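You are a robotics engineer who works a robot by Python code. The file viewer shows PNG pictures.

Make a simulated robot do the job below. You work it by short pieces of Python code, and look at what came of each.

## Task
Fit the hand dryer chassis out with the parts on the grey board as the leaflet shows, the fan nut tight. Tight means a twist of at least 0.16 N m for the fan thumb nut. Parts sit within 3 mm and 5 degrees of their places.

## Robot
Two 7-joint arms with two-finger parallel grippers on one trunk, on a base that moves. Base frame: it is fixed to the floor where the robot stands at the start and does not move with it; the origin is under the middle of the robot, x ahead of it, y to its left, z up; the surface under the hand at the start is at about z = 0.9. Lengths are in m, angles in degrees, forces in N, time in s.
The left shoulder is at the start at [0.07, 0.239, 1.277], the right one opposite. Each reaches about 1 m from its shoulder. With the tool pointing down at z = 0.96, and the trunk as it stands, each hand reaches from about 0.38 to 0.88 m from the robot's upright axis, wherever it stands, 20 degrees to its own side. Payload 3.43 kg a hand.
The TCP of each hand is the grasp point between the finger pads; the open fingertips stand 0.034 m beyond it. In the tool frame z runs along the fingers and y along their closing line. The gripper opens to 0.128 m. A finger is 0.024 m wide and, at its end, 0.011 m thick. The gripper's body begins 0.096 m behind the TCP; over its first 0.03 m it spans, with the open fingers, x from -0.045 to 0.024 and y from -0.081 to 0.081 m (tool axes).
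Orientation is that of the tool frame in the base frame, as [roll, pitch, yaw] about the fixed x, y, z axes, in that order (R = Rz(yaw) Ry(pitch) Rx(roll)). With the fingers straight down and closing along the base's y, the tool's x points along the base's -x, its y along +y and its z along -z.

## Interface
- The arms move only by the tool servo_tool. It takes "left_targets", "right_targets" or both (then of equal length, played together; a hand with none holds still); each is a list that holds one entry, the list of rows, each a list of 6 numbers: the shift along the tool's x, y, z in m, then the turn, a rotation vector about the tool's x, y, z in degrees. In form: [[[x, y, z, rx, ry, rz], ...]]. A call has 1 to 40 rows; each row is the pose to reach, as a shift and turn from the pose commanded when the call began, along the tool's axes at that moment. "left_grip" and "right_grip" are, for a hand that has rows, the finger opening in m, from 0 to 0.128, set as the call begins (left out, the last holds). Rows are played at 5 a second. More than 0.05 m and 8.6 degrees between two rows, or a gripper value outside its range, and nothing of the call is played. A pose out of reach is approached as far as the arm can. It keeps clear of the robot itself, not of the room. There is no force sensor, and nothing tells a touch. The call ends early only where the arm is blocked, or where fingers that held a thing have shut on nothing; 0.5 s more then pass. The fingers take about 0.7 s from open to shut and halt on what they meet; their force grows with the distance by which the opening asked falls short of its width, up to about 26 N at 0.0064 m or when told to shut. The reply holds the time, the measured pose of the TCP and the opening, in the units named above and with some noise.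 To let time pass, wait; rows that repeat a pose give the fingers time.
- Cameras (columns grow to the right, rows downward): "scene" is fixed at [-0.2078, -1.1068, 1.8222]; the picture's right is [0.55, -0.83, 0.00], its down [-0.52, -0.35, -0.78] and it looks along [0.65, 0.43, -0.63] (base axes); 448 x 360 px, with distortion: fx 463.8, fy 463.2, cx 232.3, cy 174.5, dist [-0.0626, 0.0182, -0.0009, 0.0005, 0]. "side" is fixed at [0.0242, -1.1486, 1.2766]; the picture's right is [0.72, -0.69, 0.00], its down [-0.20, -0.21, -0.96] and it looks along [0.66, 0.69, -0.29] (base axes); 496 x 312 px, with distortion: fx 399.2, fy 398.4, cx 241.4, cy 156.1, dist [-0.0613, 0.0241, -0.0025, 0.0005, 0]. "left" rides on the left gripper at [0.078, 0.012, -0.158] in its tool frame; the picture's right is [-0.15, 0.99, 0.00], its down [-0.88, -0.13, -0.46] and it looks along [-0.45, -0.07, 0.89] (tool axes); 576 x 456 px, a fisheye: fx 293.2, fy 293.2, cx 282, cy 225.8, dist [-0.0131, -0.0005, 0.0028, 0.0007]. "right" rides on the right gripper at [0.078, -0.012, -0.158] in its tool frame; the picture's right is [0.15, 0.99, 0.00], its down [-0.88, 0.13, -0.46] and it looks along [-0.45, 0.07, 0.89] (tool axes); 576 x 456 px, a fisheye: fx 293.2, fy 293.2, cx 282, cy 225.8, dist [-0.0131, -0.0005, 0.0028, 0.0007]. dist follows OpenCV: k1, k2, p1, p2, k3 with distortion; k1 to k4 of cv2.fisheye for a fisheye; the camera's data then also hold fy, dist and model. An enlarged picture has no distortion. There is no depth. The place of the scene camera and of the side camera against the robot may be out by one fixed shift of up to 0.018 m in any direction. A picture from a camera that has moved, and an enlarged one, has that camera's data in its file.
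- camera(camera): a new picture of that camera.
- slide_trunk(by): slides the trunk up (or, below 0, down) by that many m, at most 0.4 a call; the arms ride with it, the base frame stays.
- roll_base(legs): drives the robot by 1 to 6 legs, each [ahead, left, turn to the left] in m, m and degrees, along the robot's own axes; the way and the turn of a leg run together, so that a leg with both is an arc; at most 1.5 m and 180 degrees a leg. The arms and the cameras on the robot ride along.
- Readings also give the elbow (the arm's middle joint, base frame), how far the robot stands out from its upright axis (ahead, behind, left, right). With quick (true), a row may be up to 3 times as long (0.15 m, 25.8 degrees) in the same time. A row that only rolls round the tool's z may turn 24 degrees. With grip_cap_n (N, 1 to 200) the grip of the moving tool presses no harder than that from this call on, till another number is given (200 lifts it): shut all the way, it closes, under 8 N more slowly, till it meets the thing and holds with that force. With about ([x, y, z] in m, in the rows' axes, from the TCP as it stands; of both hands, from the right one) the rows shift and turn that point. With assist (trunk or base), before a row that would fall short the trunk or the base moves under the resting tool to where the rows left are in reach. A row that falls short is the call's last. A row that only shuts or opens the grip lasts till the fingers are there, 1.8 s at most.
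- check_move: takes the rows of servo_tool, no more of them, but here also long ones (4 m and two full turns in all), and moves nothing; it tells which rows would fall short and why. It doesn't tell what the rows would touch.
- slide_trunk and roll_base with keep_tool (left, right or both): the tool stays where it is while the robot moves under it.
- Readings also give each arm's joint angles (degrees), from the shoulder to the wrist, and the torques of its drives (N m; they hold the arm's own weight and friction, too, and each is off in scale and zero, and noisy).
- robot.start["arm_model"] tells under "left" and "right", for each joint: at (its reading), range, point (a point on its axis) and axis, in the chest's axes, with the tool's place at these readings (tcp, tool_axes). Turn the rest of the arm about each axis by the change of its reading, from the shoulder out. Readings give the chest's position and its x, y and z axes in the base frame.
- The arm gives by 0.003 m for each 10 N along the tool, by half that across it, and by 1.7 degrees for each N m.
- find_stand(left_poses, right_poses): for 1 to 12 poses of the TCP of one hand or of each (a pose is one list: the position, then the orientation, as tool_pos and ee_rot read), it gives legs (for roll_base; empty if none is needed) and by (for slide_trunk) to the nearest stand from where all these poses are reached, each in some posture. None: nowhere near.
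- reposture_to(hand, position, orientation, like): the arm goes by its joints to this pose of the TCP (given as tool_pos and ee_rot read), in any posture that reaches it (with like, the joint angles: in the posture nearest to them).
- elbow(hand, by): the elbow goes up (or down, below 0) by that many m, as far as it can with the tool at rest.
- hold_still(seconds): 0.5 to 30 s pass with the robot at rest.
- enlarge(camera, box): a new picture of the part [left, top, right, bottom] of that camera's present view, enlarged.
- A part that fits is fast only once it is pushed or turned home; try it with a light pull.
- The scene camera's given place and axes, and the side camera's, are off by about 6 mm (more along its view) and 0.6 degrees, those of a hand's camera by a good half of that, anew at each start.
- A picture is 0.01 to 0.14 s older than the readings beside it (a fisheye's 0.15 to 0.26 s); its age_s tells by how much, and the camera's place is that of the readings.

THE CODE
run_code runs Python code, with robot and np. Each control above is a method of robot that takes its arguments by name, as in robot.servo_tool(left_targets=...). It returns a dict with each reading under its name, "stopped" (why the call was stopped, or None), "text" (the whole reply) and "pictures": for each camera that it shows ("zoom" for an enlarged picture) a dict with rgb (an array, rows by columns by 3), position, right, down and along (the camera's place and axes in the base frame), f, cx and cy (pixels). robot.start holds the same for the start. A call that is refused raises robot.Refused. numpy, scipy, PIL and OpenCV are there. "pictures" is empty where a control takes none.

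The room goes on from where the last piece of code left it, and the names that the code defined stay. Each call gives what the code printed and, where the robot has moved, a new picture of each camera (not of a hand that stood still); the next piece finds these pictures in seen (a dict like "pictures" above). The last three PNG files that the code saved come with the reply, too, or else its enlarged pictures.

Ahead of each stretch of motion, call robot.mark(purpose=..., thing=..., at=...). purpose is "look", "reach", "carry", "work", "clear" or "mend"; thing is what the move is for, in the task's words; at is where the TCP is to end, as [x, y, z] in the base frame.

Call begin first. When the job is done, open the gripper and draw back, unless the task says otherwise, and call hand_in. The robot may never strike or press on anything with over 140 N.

Request:
begin()

```text
The code runs in /workdir/runs/start0.
clock: 0.0
left_tool_pos: [0.6502, -0.1115, 1.1564]
left_ee_rot: [179.8, 0.0, -180.0]
left_grip_width: 0.1283
left_joint angles: [97.8, -2.8, -83.0, 64.5, -85.9, 99.2, -111.9]
left_joint torques: [28.73, 0.17, 7.41, -0.49, -0.01, -0.09, 0.11]
left_elbow: [0.4939, 0.1853, 1.3363]
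right_tool_pos: [0.4099, -0.4416, 1.2522]
right_ee_rot: [-180.0, -0.1, -179.9]
right_grip_width: 0.1281
right_joint angles: [-4.8, 117.0, 21.6, 120.2, -59.1, 89.1, -143.6]
right_joint torques: [11.51, 14.72, 8.08, -0.98, 0.12, -0.1, 0.25]
right_elbow: [0.1186, -0.6157, 1.4789]
trunk travel left (down, up): [-0.757, 0.183]
robot x, y, heading: [-0.0008, -0.0035, 0.1]
stands out: [0.701, 0.299, 0.299, 0.706]
chest position: [0.0044, -0.0045, 1.276]
chest axes: [[1.0, 0.0, -0.0036], [0.0, 1.0, 0.0022], [0.0036, -0.0022, 1.0]]
at 0 s; pictures: scene, right, left, side
```

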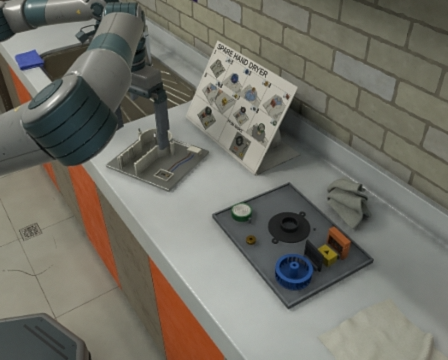

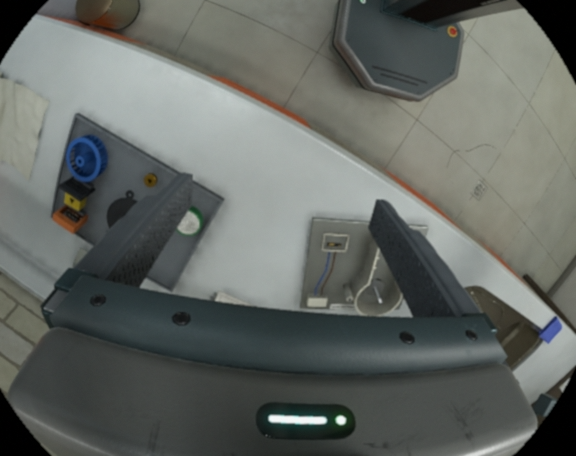

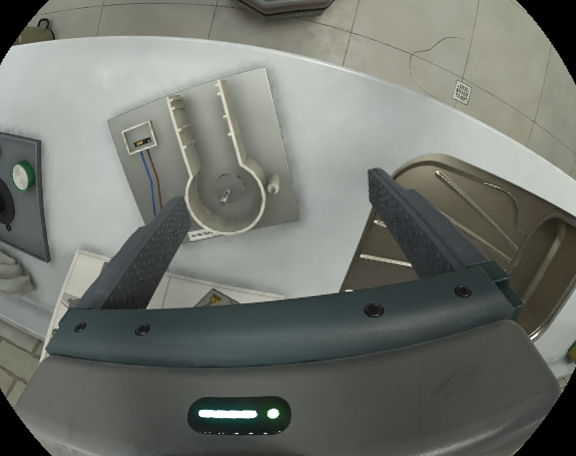

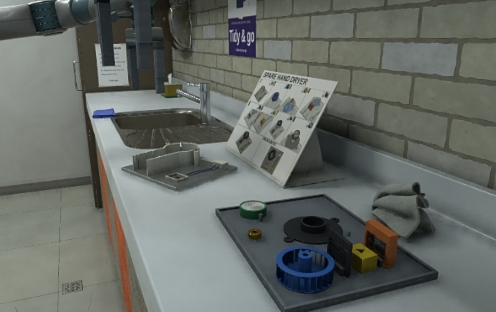

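```python
from PIL import Image
import cv2
print(robot.start.keys())
print(robot.start['text'])
def sv(p,name,scale=1):
    im=Image.fromarray(p['rgb'] if isinstance(p,dict) else p)
    if scale!=1: im=im.resize((int(im.width*scale),int(im.height*scale)),Image.LANCZOS)
    im.save(name)
r=robot.enlarge(camera='scene',box=[180,35,305,180])
print(r['text']); z=r['pictures']['zoom']; print({k:(v.shape if k=='rgb' else v) for k,v in z.items()})
sv(z,'a.png')
r=robot.enlarge(camera='side',box=[220,65,345,190])
z2=r['pictures']['zoom']; sv(z2,'b.png')
```

```text
dict_keys(['stopped', 'text', 'clock', 'left_tool_pos', 'left_ee_rot', 'left_grip_width', 'left_joint angles', 'left_joint torques', 'left_elbow', 'right_tool_pos', 'right_ee_rot', 'right_grip_width', 'right_joint angles', 'right_joint torques', 'right_elbow', 'trunk travel left (down, up)', 'robot x, y, heading', 'stands out', 'chest position', 'chest axes', 'pictures', 'arm_model'])
clock: 0.0
left_tool_pos: [0.6502, -0.1115, 1.1564]
left_ee_rot: [179.8, 0.0, -180.0]
left_grip_width: 0.1283
left_joint angles: [97.8, -2.8, -83.0, 64.5, -85.9, 99.2, -111.9]
left_joint torques: [28.73, 0.17, 7.41, -0.49, -0.01, -0.09, 0.11]
left_elbow: [0.4939, 0.1853, 1.3363]
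right_tool_pos: [0.4099, -0.4416, 1.2522]
right_ee_rot: [-180.0, -0.1, -179.9]
right_grip_width: 0.1281
right_joint angles: [-4.8, 117.0, 21.6, 120.2, -59.1, 89.1, -143.6]
right_joint torques: [11.51, 14.72, 8.08, -0.98, 0.12, -0.1, 0.25]
right_elbow: [0.1186, -0.6157, 1.4789]
trunk travel left (down, up): [-0.757, 0.183]
robot x, y, heading: [-0.0008, -0.0035, 0.1]
stands out: [0.701, 0.299, 0.299, 0.706]
chest position: [0.0044, -0.0045, 1.276]
chest axes: [[1.0, 0.0, -0.0036], [0.0, 1.0, 0.0022], [0.0036, -0.0022, 1.0]]
2.45 times; it has an f, cx and cy of its own
{'position': array([-0.2078, -1.1068,  1.8222]), 'right': array([ 0.5544, -0.8322,  0.    ]), 'down': array([-0.5224, -0.348 , -0.7785]), 'along': array([ 0.6479,  0.4316, -0.6277]), 'f': 1138.2, 'cx': 198.8, 'cy': 344.8, 'age_s': 0.105, 'rgb': (358, 448, 3)}
at 0 s; pictures: a.png, b.png
```

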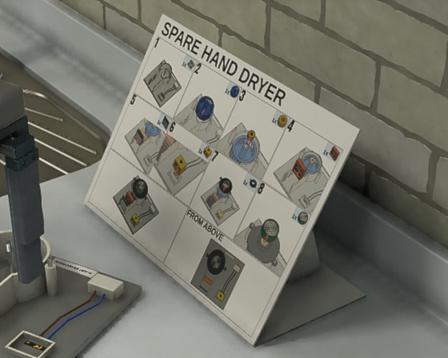

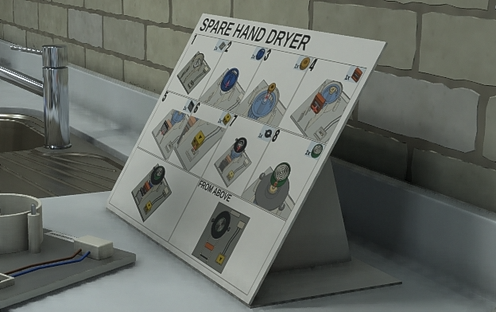

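```python
def zoom(cam,box):
    return robot.enlarge(camera=cam,box=[int(round(b)) for b in box])['pictures']['zoom']
def zc(cam,x,y,w,h=None):
    asp={'scene':360/448,'side':312/496,'left':456/576,'right':456/576}[cam]
    h=h or w*asp
    return zoom(cam,[x-w/2,y-h/2,x+w/2,y+h/2])
def tile(ps,n,scale=1):
    ims=[p['rgb'] if isinstance(p,dict) else p for p in ps]
    H=max(i.shape[0] for i in ims);W=max(i.shape[1] for i in ims)
    rows=(len(ims)+n-1)//n
    o=np.zeros((rows*H,n*W,3),np.uint8)
    for k,i in enumerate(ims):
        o[(k//n)*H:(k//n)*H+i.shape[0],(k%n)*W:(k%n)*W+i.shape[1]]=i
    if scale!=1:o=cv2.resize(o,None,fx=scale,fy=scale,interpolation=cv2.INTER_CUBIC)
    return o
sv(zc('scene',228,72,66),'a.png',2.3)
sv(zc('scene',262,98,66),'b.png',2.3)
sv(zc('scene',220,105,66),'c.png',2.3)
```

```text
at 0 s; pictures: a.png, b.png, c.png
```

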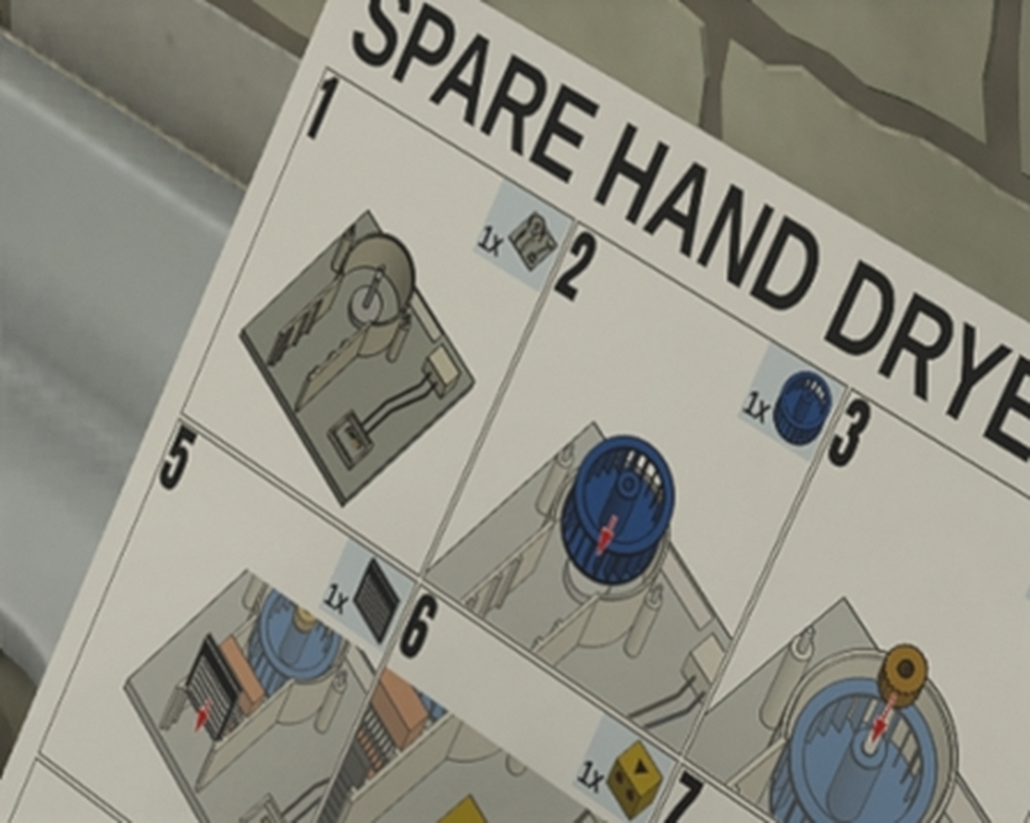

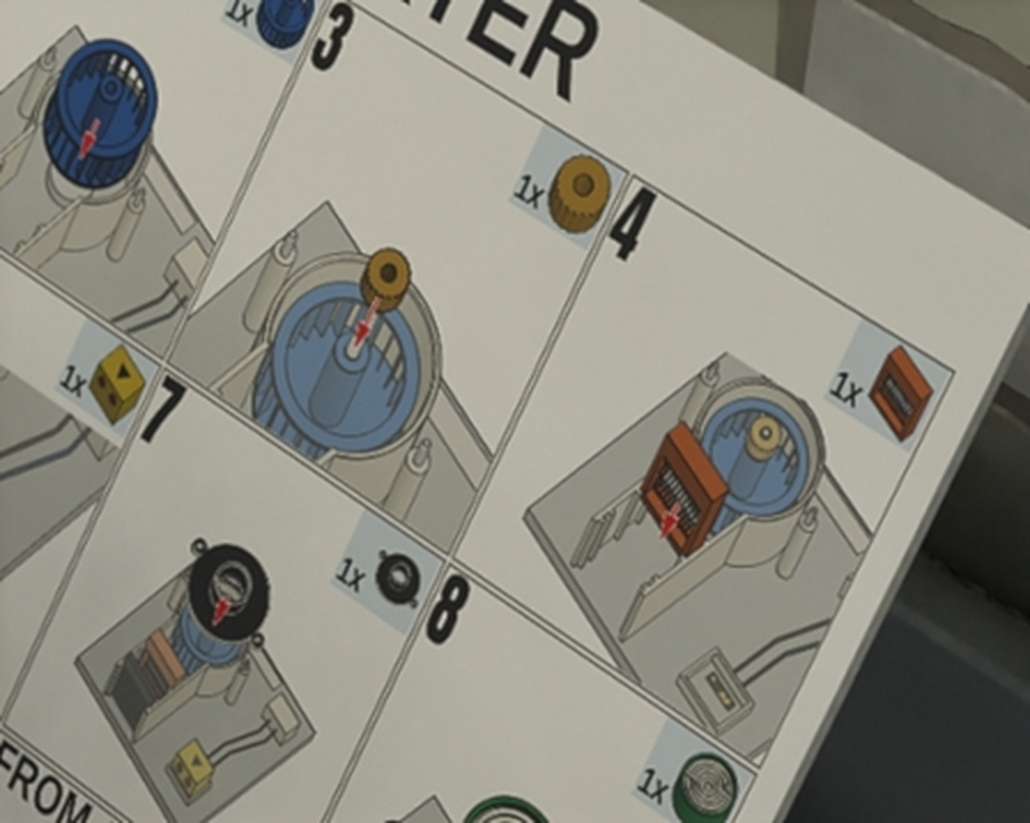

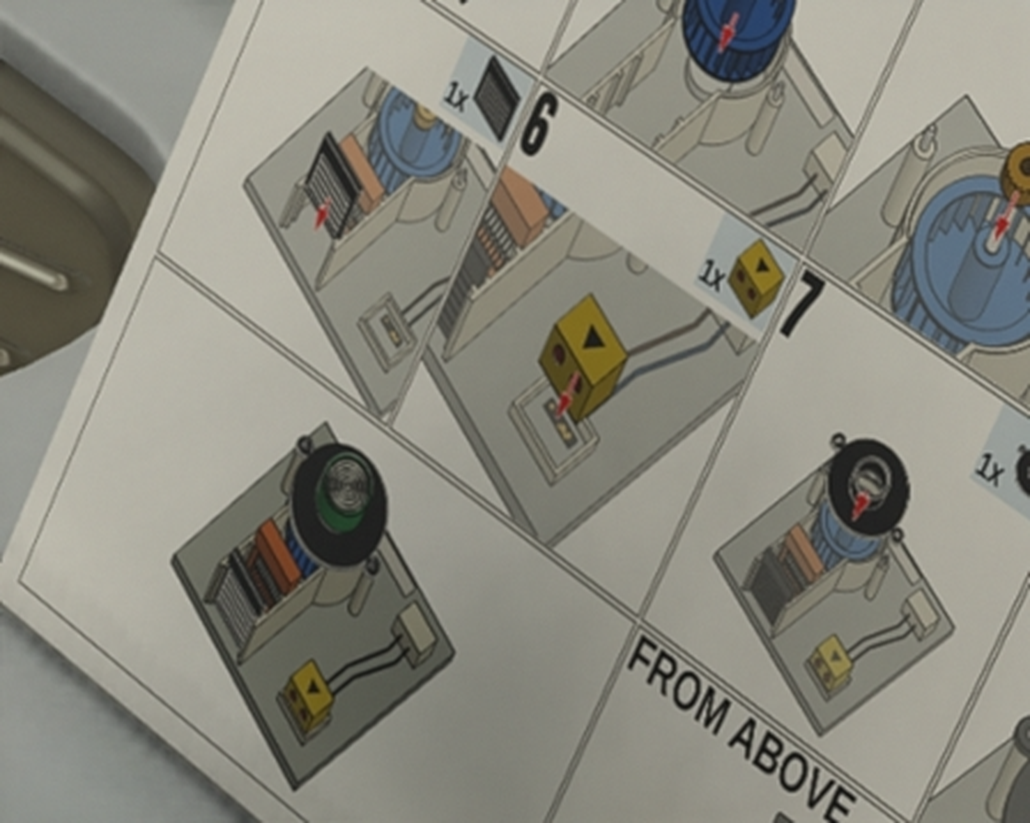

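```python
sv(zc('scene',248,138,66),'a.png',2.3)
sv(zc('scene',314,258,90),'b.png',2.3)
sv(zc('scene',270,226,90),'c.png',2.3)
```

```text
at 0 s; pictures: a.png, b.png, c.png
```

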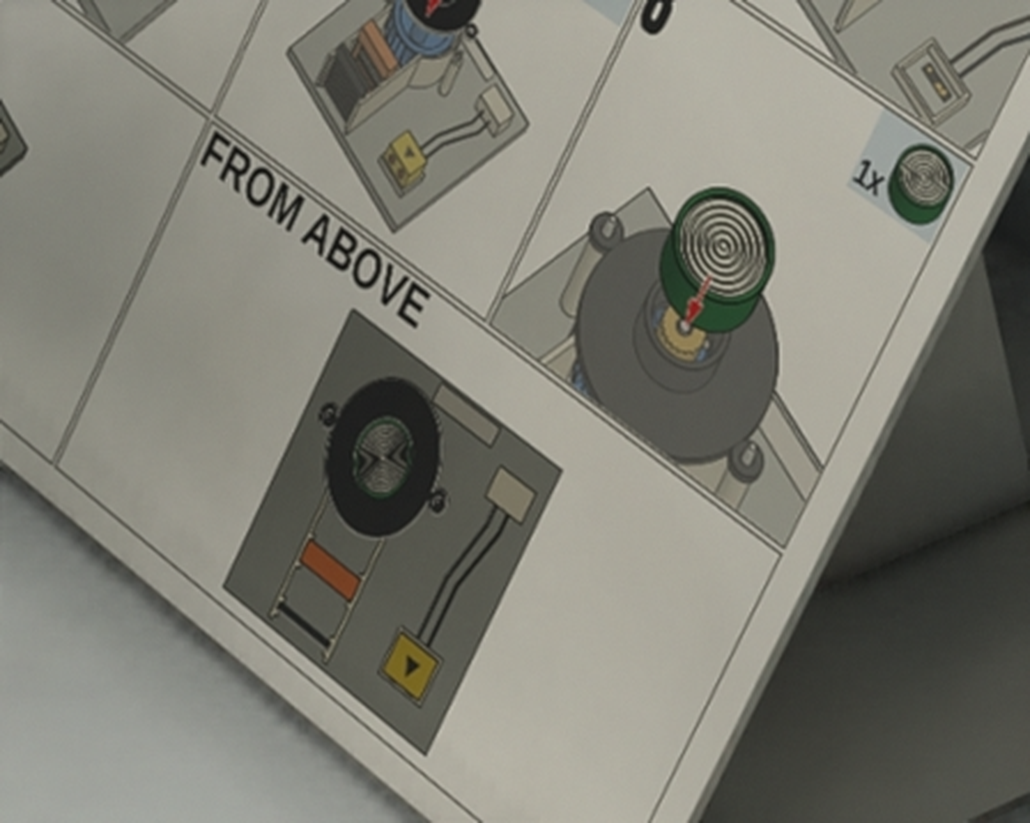

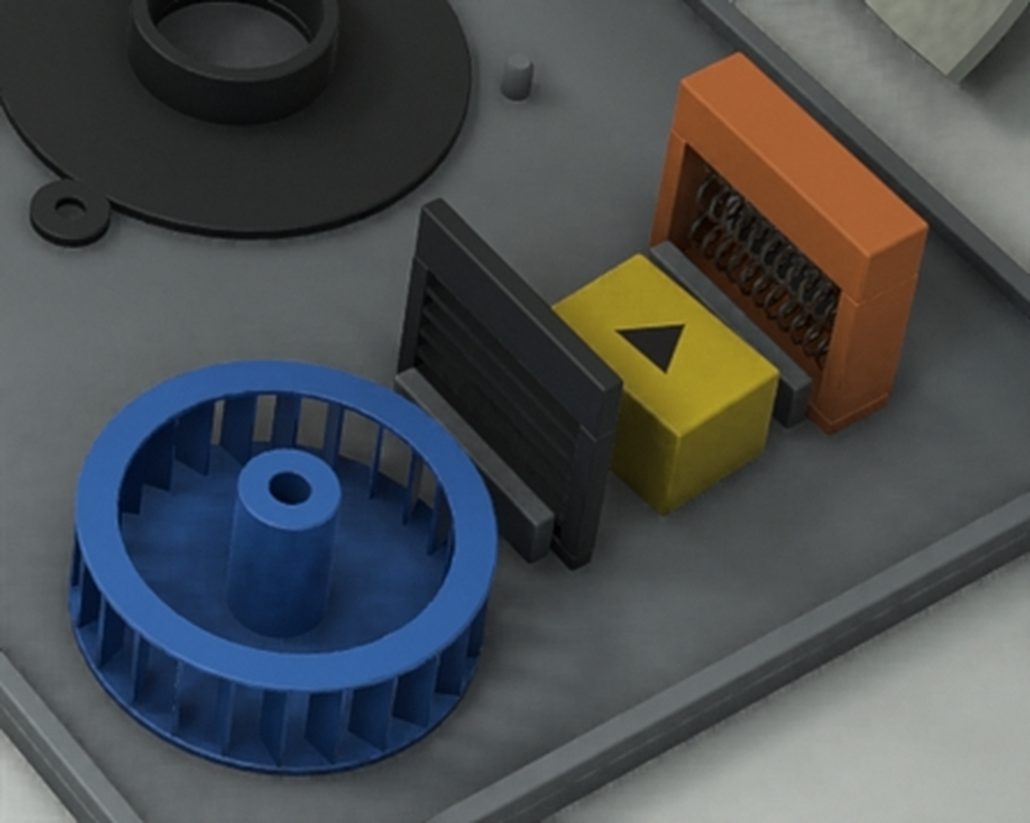

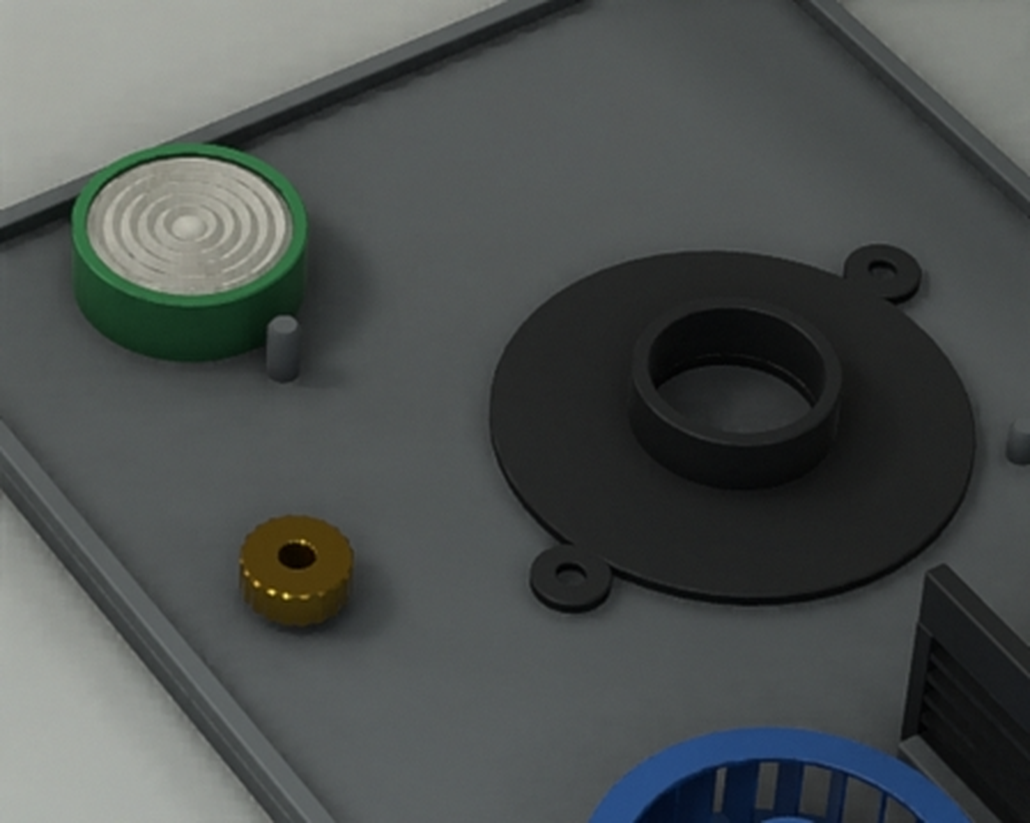

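```python
sv(zc('side',340,255,140),'a.png',2.3)
sv(zc('side',290,222,120),'b.png',2.3)
sv(zc('side',178,165,125),'c.png',2.3)
```

```text
at 0 s; pictures: a.png, b.png, c.png
```

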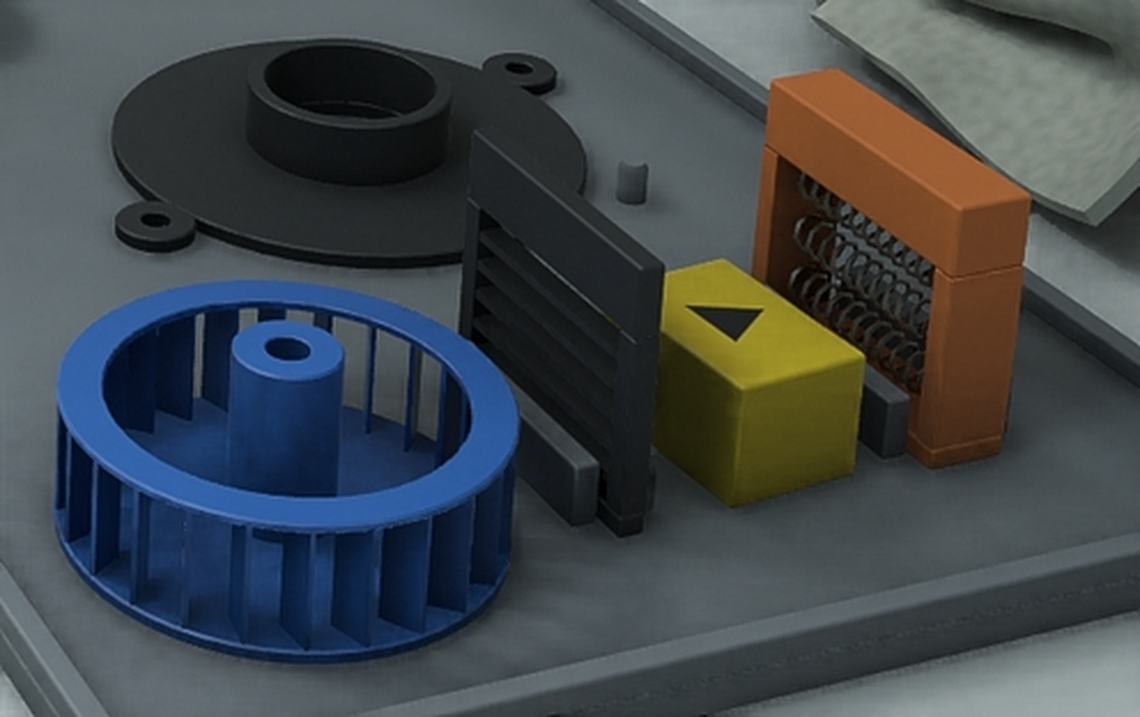

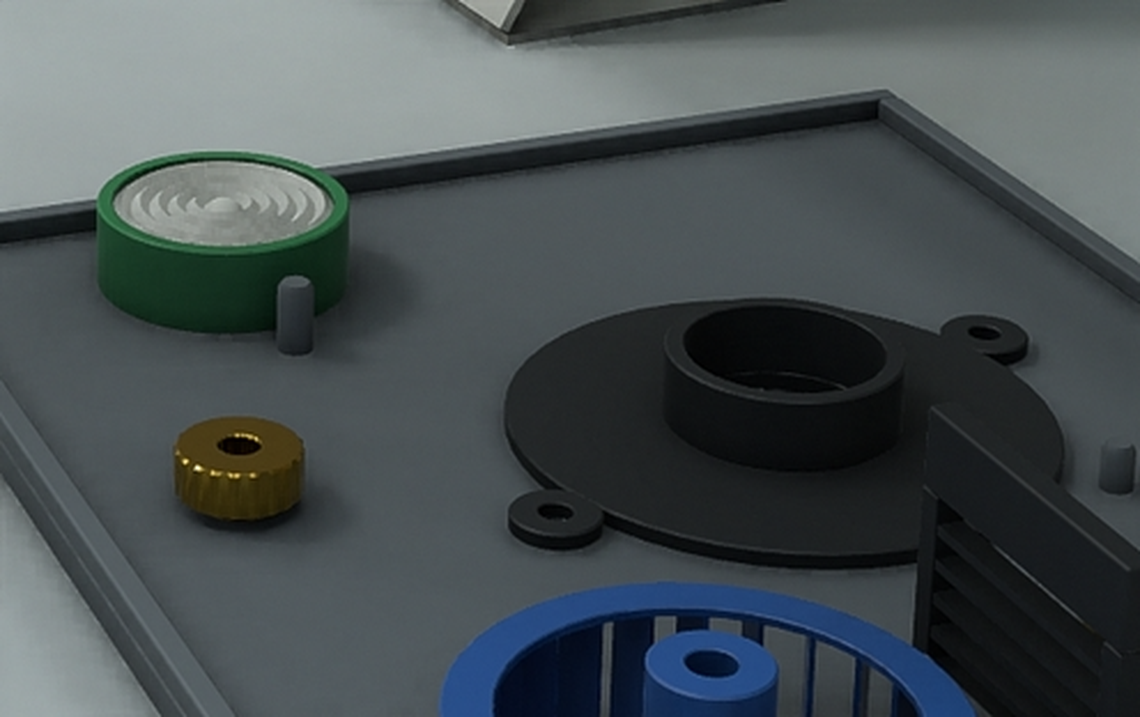

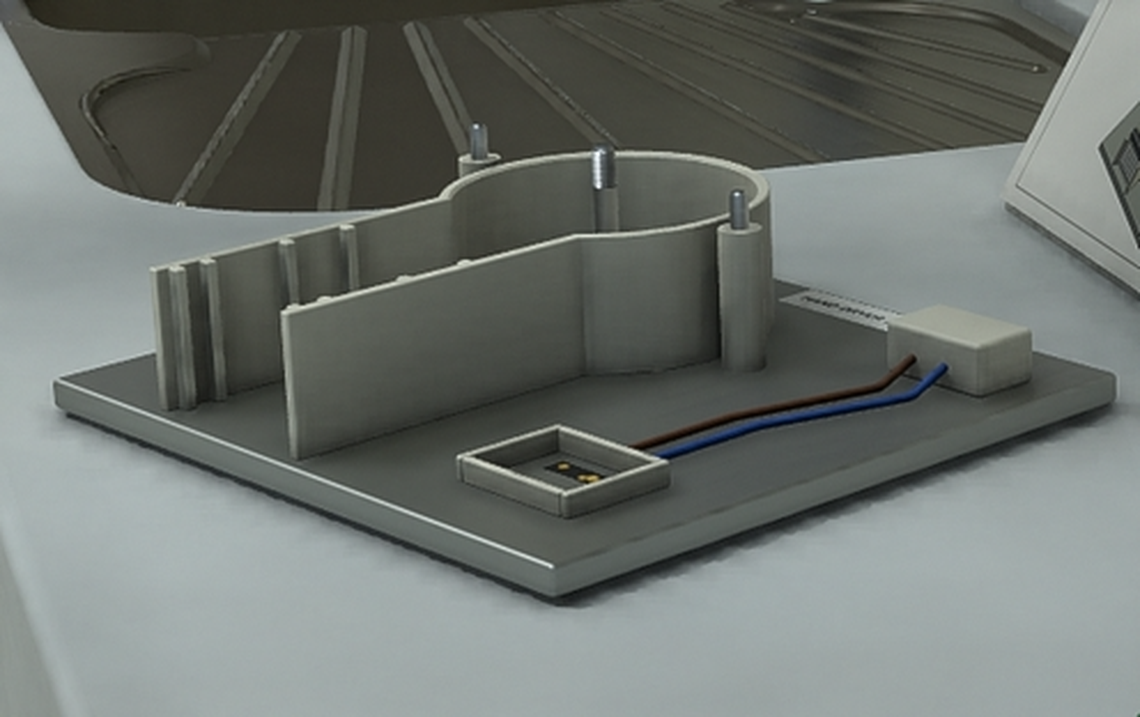

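```python
sv(zc('left',205,155,230),'a.png',2)
sv(zc('right',100,180,150),'b.png',2)
sv(zc('scene',157,160,112),'c.png',2.3)
```

```text
at 0 s; pictures: a.png, b.png, c.png
```

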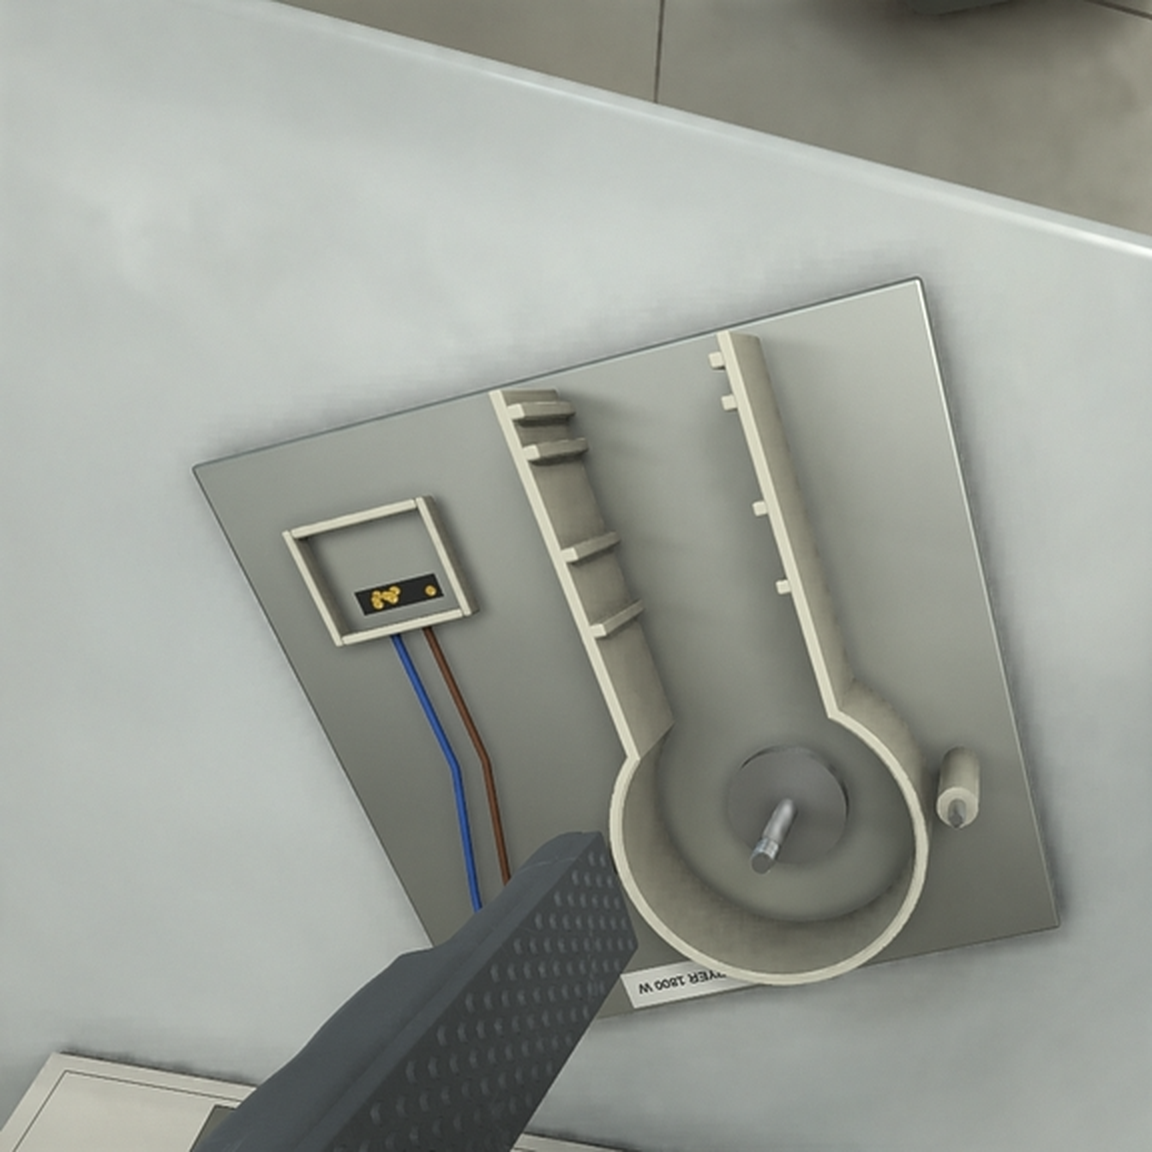

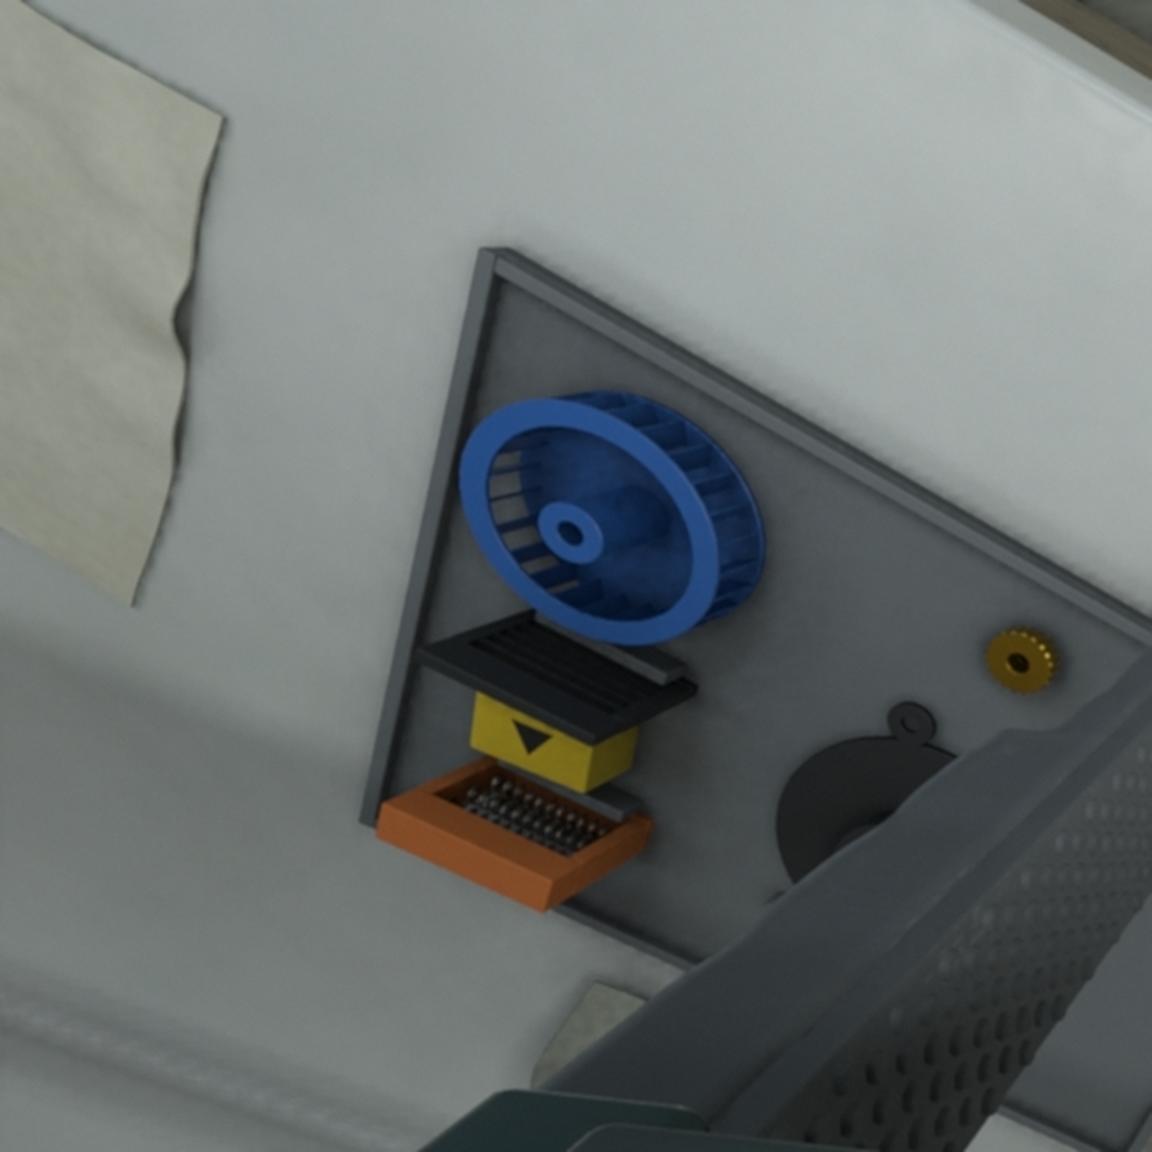

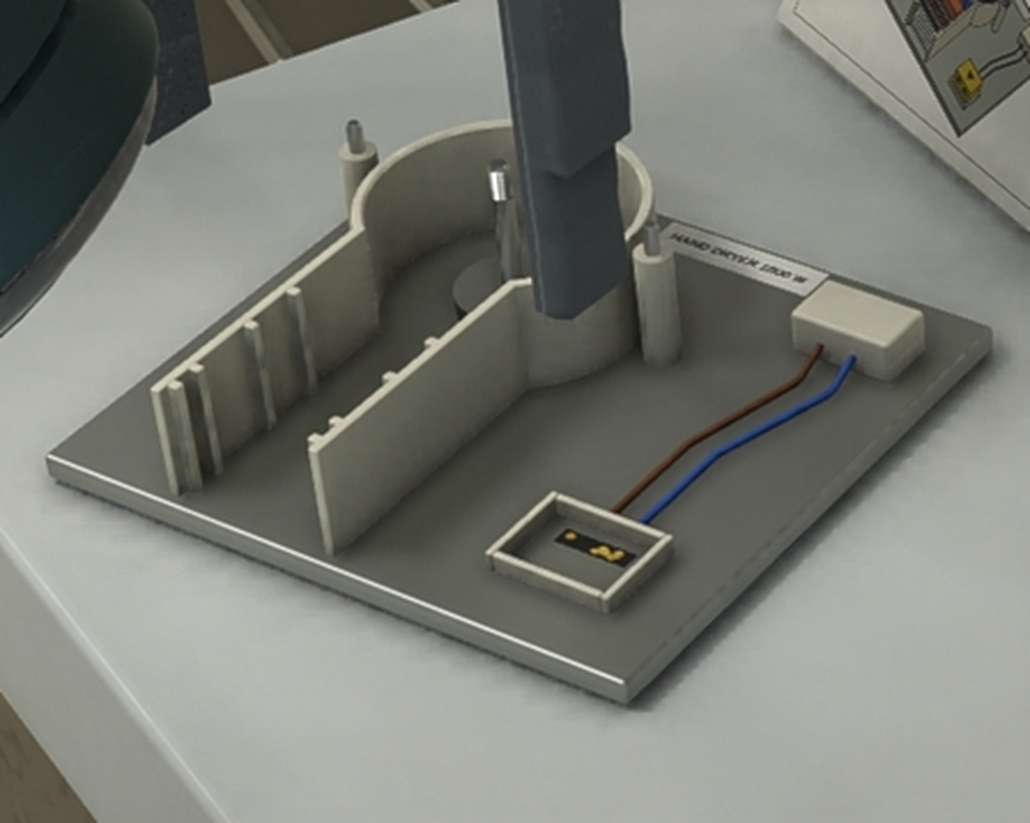

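```python
from scipy.spatial.transform import Rotation as Rot
from scipy.optimize import least_squares
np.set_printoptions(precision=4,suppress=True,linewidth=160)
Z={}
Z['sc_parts']=zc('scene',314,258,90); Z['sc_parts2']=zc('scene',270,226,90)
Z['sd_parts']=zc('side',340,255,140); Z['sd_parts2']=zc('side',290,222,120); Z['sd_ch']=zc('side',178,165,125)
Z['l_ch']=zc('left',205,155,230); Z['r_parts']=zc('right',100,180,150); Z['sc_ch']=zc('scene',157,160,112)
Z['r_ch']=zc('right',360,268,140)
def ray(p,u,v,s=1):
    u=(u+.5)/s-.5; v=(v+.5)/s-.5
    d=p['along']+p['right']*(u-p['cx'])/p['f']+p['down']*(v-p['cy'])/p.get('fy',p['f'])
    return np.array(p['position']),d/np.linalg.norm(d)
def tri(rays):
    A=np.zeros((3,3));b=np.zeros(3)
    for o,d in rays:
        M=np.eye(3)-np.outer(d,d);A+=M;b+=M@o
    x=np.linalg.solve(A,b)
    return x,np.array([np.linalg.norm(np.cross(x-o,d)) for o,d in rays])
def onz(r,z):
    o,d=r; return o+d*(z-o[2])/d[2]
for k,p in Z.items(): print(k,{a:(b.shape if a=='rgb' else b) for a,b in p.items()})
print('hub',tri([ray(Z['sc_parts'],289,487,2.3),ray(Z['sd_parts'],288,348,2.3),ray(Z['r_parts'],570,533,2)]))
print('nut',tri([ray(Z['sc_parts2'],296,555,2.3),ray(Z['sd_parts2'],239,445,2.3),ray(Z['r_parts'],1018,662,2)]))
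print('shaft',tri([ray(Z['sc_ch'],498,166,2.3),ray(Z['sd_ch'],602,148,2.3),ray(Z['l_ch'],761,860,2)]))
print('postL',tri([ray(Z['sc_ch'],353,123,2.3),ray(Z['sd_ch'],477,126,2.3),ray(Z['l_ch'],956,820,2)]))
print('corner',tri([ray(Z['sc_ch'],624,683,2.3),ray(Z['sd_ch'],554,566,2.3),ray(Z['l_ch'],194,468,2)]))
print('corner',tri([ray(Z['sc_ch'],48,455,2.3),ray(Z['sd_ch'],54,381,2.3),ray(Z['l_ch'],919,279,2)]))
sv(Z['r_ch'],'a.png',2)
import json
print(robot.start['arm_model'])
for k,p in robot.start['pictures'].items(): print(k,{a:(b.shape if a=='rgb' else b) for a,b in p.items()})
r=robot.camera(camera='right'); print(r.keys(), r['text'])
```

```text
sc_parts {'position': array([-0.2078, -1.1068,  1.8222]), 'right': array([ 0.5544, -0.8322,  0.    ]), 'down': array([-0.5224, -0.348 , -0.7785]), 'along': array([ 0.6479,  0.4316, -0.6277]), 'f': 2271.0, 'cx': -179.1, 'cy': -233.1, 'age_s': 0.105, 'rgb': (358, 448, 3)}
sc_parts2 {'position': array([-0.2078, -1.1068,  1.8222]), 'right': array([ 0.5544, -0.8322,  0.    ]), 'down': array([-0.5224, -0.348 , -0.7785]), 'along': array([ 0.6479,  0.4316, -0.6277]), 'f': 2292.5, 'cx': 36.6, 'cy': -77.0, 'age_s': 0.105, 'rgb': (358, 448, 3)}
sd_parts {'position': array([ 0.0242, -1.1486,  1.2766]), 'right': array([ 0.7213, -0.6926,  0.    ]), 'down': array([-0.1977, -0.2059, -0.9584]), 'along': array([ 0.6638,  0.6913, -0.2855]), 'f': 1366.6, 'cx': -95.1, 'cy': -189.0, 'age_s': 0.129, 'rgb': (312, 496, 3)}
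sd_parts2 {'position': array([ 0.0242, -1.1486,  1.2766]), 'right': array([ 0.7213, -0.6926,  0.    ]), 'down': array([-0.1977, -0.2059, -0.9584]), 'along': array([ 0.6638,  0.6913, -0.2855]), 'f': 1610.3, 'cx': 50.0, 'cy': -113.0, 'age_s': 0.129, 'rgb': (312, 496, 3)}
sd_ch {'position': array([ 0.0242, -1.1486,  1.2766]), 'right': array([ 0.7213, -0.6926,  0.    ]), 'down': array([-0.1977, -0.2059, -0.9584]), 'along': array([ 0.6638,  0.6913, -0.2855]), 'f': 1579.3, 'cx': 500.8, 'cy': 119.6, 'age_s': 0.129, 'rgb': (312, 496, 3)}
l_ch {'position': array([ 0.5732, -0.1016,  1.3139]), 'right': array([0.1478, 0.989 , 0.0014]), 'down': array([ 0.8802, -0.1321,  0.456 ]), 'along': array([ 0.4512, -0.0662, -0.8899]), 'f': 553.3, 'cx': 495.0, 'cy': 473.8, 'age_s': 0.159, 'rgb': (576, 576, 3)}
r_parts {'position': array([ 0.3335, -0.4541,  1.4094]), 'right': array([-0.147 ,  0.9891,  0.0018]), 'down': array([0.8809, 0.13  , 0.4549]), 'along': array([ 0.4497,  0.0685, -0.8906]), 'f': 620.4, 'cx': 813.3, 'cy': 434.3, 'age_s': 0.24, 'rgb': (576, 576, 3)}
sc_ch {'position': array([-0.2078, -1.1068,  1.8222]), 'right': array([ 0.5544, -0.8322,  0.    ]), 'down': array([-0.5224, -0.348 , -0.7785]), 'along': array([ 0.6479,  0.4316, -0.6277]), 'f': 1834.0, 'cx': 523.3, 'cy': 236.7, 'age_s': 0.105, 'rgb': (358, 448, 3)}
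r_ch {'position': array([ 0.3335, -0.4541,  1.4094]), 'right': array([-0.147 ,  0.9891,  0.0018]), 'down': array([0.8809, 0.13  , 0.4549]), 'along': array([ 0.4497,  0.0685, -0.8906]), 'f': 1042.3, 'cx': -28.6, 'cy': 114.1, 'age_s': 0.24, 'rgb': (576, 576, 3)}
hub (array([ 0.4847, -0.8211,  0.9488]), array([0.004 , 0.0046, 0.0013]))
nut (array([ 0.5207, -0.6751,  0.9225]), array([0.0044, 0.005 , 0.0014]))
shaft (array([ 0.6978, -0.195 ,  0.9788]), array([0.0044, 0.0064, 0.0021]))
postL (array([ 0.6937, -0.1295,  0.9755]), array([0.0038, 0.0072, 0.0033]))
corner (array([ 0.5576, -0.3638,  0.9163]), array([0.0038, 0.006 , 0.0022]))
corner (array([ 0.5393, -0.1174,  0.9159]), array([0.0043, 0.0074, 0.0032]))
{'left': {'at': [97.79, -2.78, -82.99, 64.5, -85.91, 99.17, -111.93], 'range': [[-66.0, 170.0], [-23.0, 147.0], [-147.0, 147.0], [2.0, 144.0], [-164.0, 164.0], [-115.0, 115.0], [-172.0, 172.0]], 'point': [[0.0654, 0.1661, 0.0002], [0.0654, 0.2423, 0.0001], [0.1925, 0.2361, 0.0179], [0.487, 0.1892, 0.0634], [0.5566, 0.1031, 0.0837], [0.6407, -0.1064, 0.1214], [0.6411, -0.1065, 0.0664]], 'axis': [[0.0, -1.0, 0.0022], [-0.1391, 0.0022, 0.9903], [-0.9891, 0.0483, -0.1391], [0.1322, -0.1241, -0.9834], [-0.3674, 0.9153, -0.1649], [0.9277, 0.3733, 0.0052], [-0.0069, 0.0033, 1.0]], 'slides': [False, False, False, False, False, False, False], 'tcp': [0.6423, -0.1071, -0.1146], 'tool_axes': [[-1.0, 0.0002, -0.0069], [0.0002, 1.0, -0.0033], [0.0069, -0.0033, -1.0]]}, 'right': {'at': [-4.85, 116.99, 21.57, 120.24, -59.13, 89.14, -143.63], 'range': [[-66.0, 170.0], [-23.0, 147.0], [-147.0, 147.0], [2.0, 144.0], [-164.0, 164.0], [-115.0, 115.0], [-172.0, 172.0]], 'point': [[0.0654, -0.1605, 0.001], [0.0654, -0.2366, 0.0011], [0.0701, -0.351, 0.0595], [0.1122, -0.6125, 0.2039], [0.2157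, -0.571, 0.2196], [0.4, -0.4353, 0.2168], [0.4003, -0.4355, 0.1618]], 'axis': [[0.0, -1.0, 0.0022], [-0.9967, 0.0002, 0.0809], [0.0367, -0.8901, 0.4543], [-0.2993, 0.4239, 0.8548], [0.8052, 0.5929, -0.0121], [-0.593, 0.8052, -0.0067], [0.0064, -0.0037, -1.0]], 'slides': [False, False, False, False, False, False, False], 'tcp': [0.4015, -0.4361, -0.0192], 'tool_axes': [[-1.0, 0.0, -0.0064], [0.0001, 1.0, -0.0037], [0.0064, -0.0037, -1.0]]}}
scene {'position': array([-0.2078, -1.1068,  1.8222]), 'right': array([ 0.5544, -0.8322,  0.    ]), 'down': array([-0.5224, -0.348 , -0.7785]), 'along': array([ 0.6479,  0.4316, -0.6277]), 'f': 463.8, 'cx': 232.3, 'cy': 174.5, 'fy': 463.2, 'dist': array([-0.0626,  0.0182, -0.0009,  0.0005,  0.    ]), 'model': 'radial', 'age_s': 0.105, 'rgb': (360, 448, 3)}
right {'position': array([ 0.3335, -0.4541,  1.4094]), 'right': array([-0.147 ,  0.9891,  0.0018]), 'down': array([0.8809, 0.13  , 0.4549]), 'along': array([ 0.4497,  0.0685, -0.8906]), 'f': 293.2, 'cx': 282.0, 'cy': 225.8, 'fy': 293.2, 'dist': array([-0.0131, -0.0005,  0.0028,  0.0007]), 'model': 'fisheye', 'age_s': 0.24, 'rgb': (456, 576, 3)}
left {'position': array([ 0.5732, -0.1016,  1.3139]), 'right': array([0.1478, 0.989 , 0.0014]), 'down': array([ 0.8802, -0.1321,  0.456 ]), 'along': array([ 0.4512, -0.0662, -0.8899]), 'f': 293.2, 'cx': 282.0, 'cy': 225.8, 'fy': 293.2, 'dist': array([-0.0131, -0.0005,  0.0028,  0.0007]), 'model': 'fisheye', 'age_s': 0.159, 'rgb': (456, 576, 3)}
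side {'position': array([ 0.0242, -1.1486,  1.2766]), 'right': array([ 0.7213, -0.6926,  0.    ]), 'down': array([-0.1977, -0.2059, -0.9584]), 'along': array([ 0.6638,  0.6913, -0.2855]), 'f': 399.2, 'cx': 241.4, 'cy': 156.1, 'fy': 398.4, 'dist': array([-0.0613,  0.0241, -0.0025,  0.0005,  0.    ]), 'model': 'radial', 'age_s': 0.129, 'rgb': (312, 496, 3)}
dict_keys(['stopped', 'text', 'taken', 'pictures']) taken
at 0 s; pictures: a.png
```

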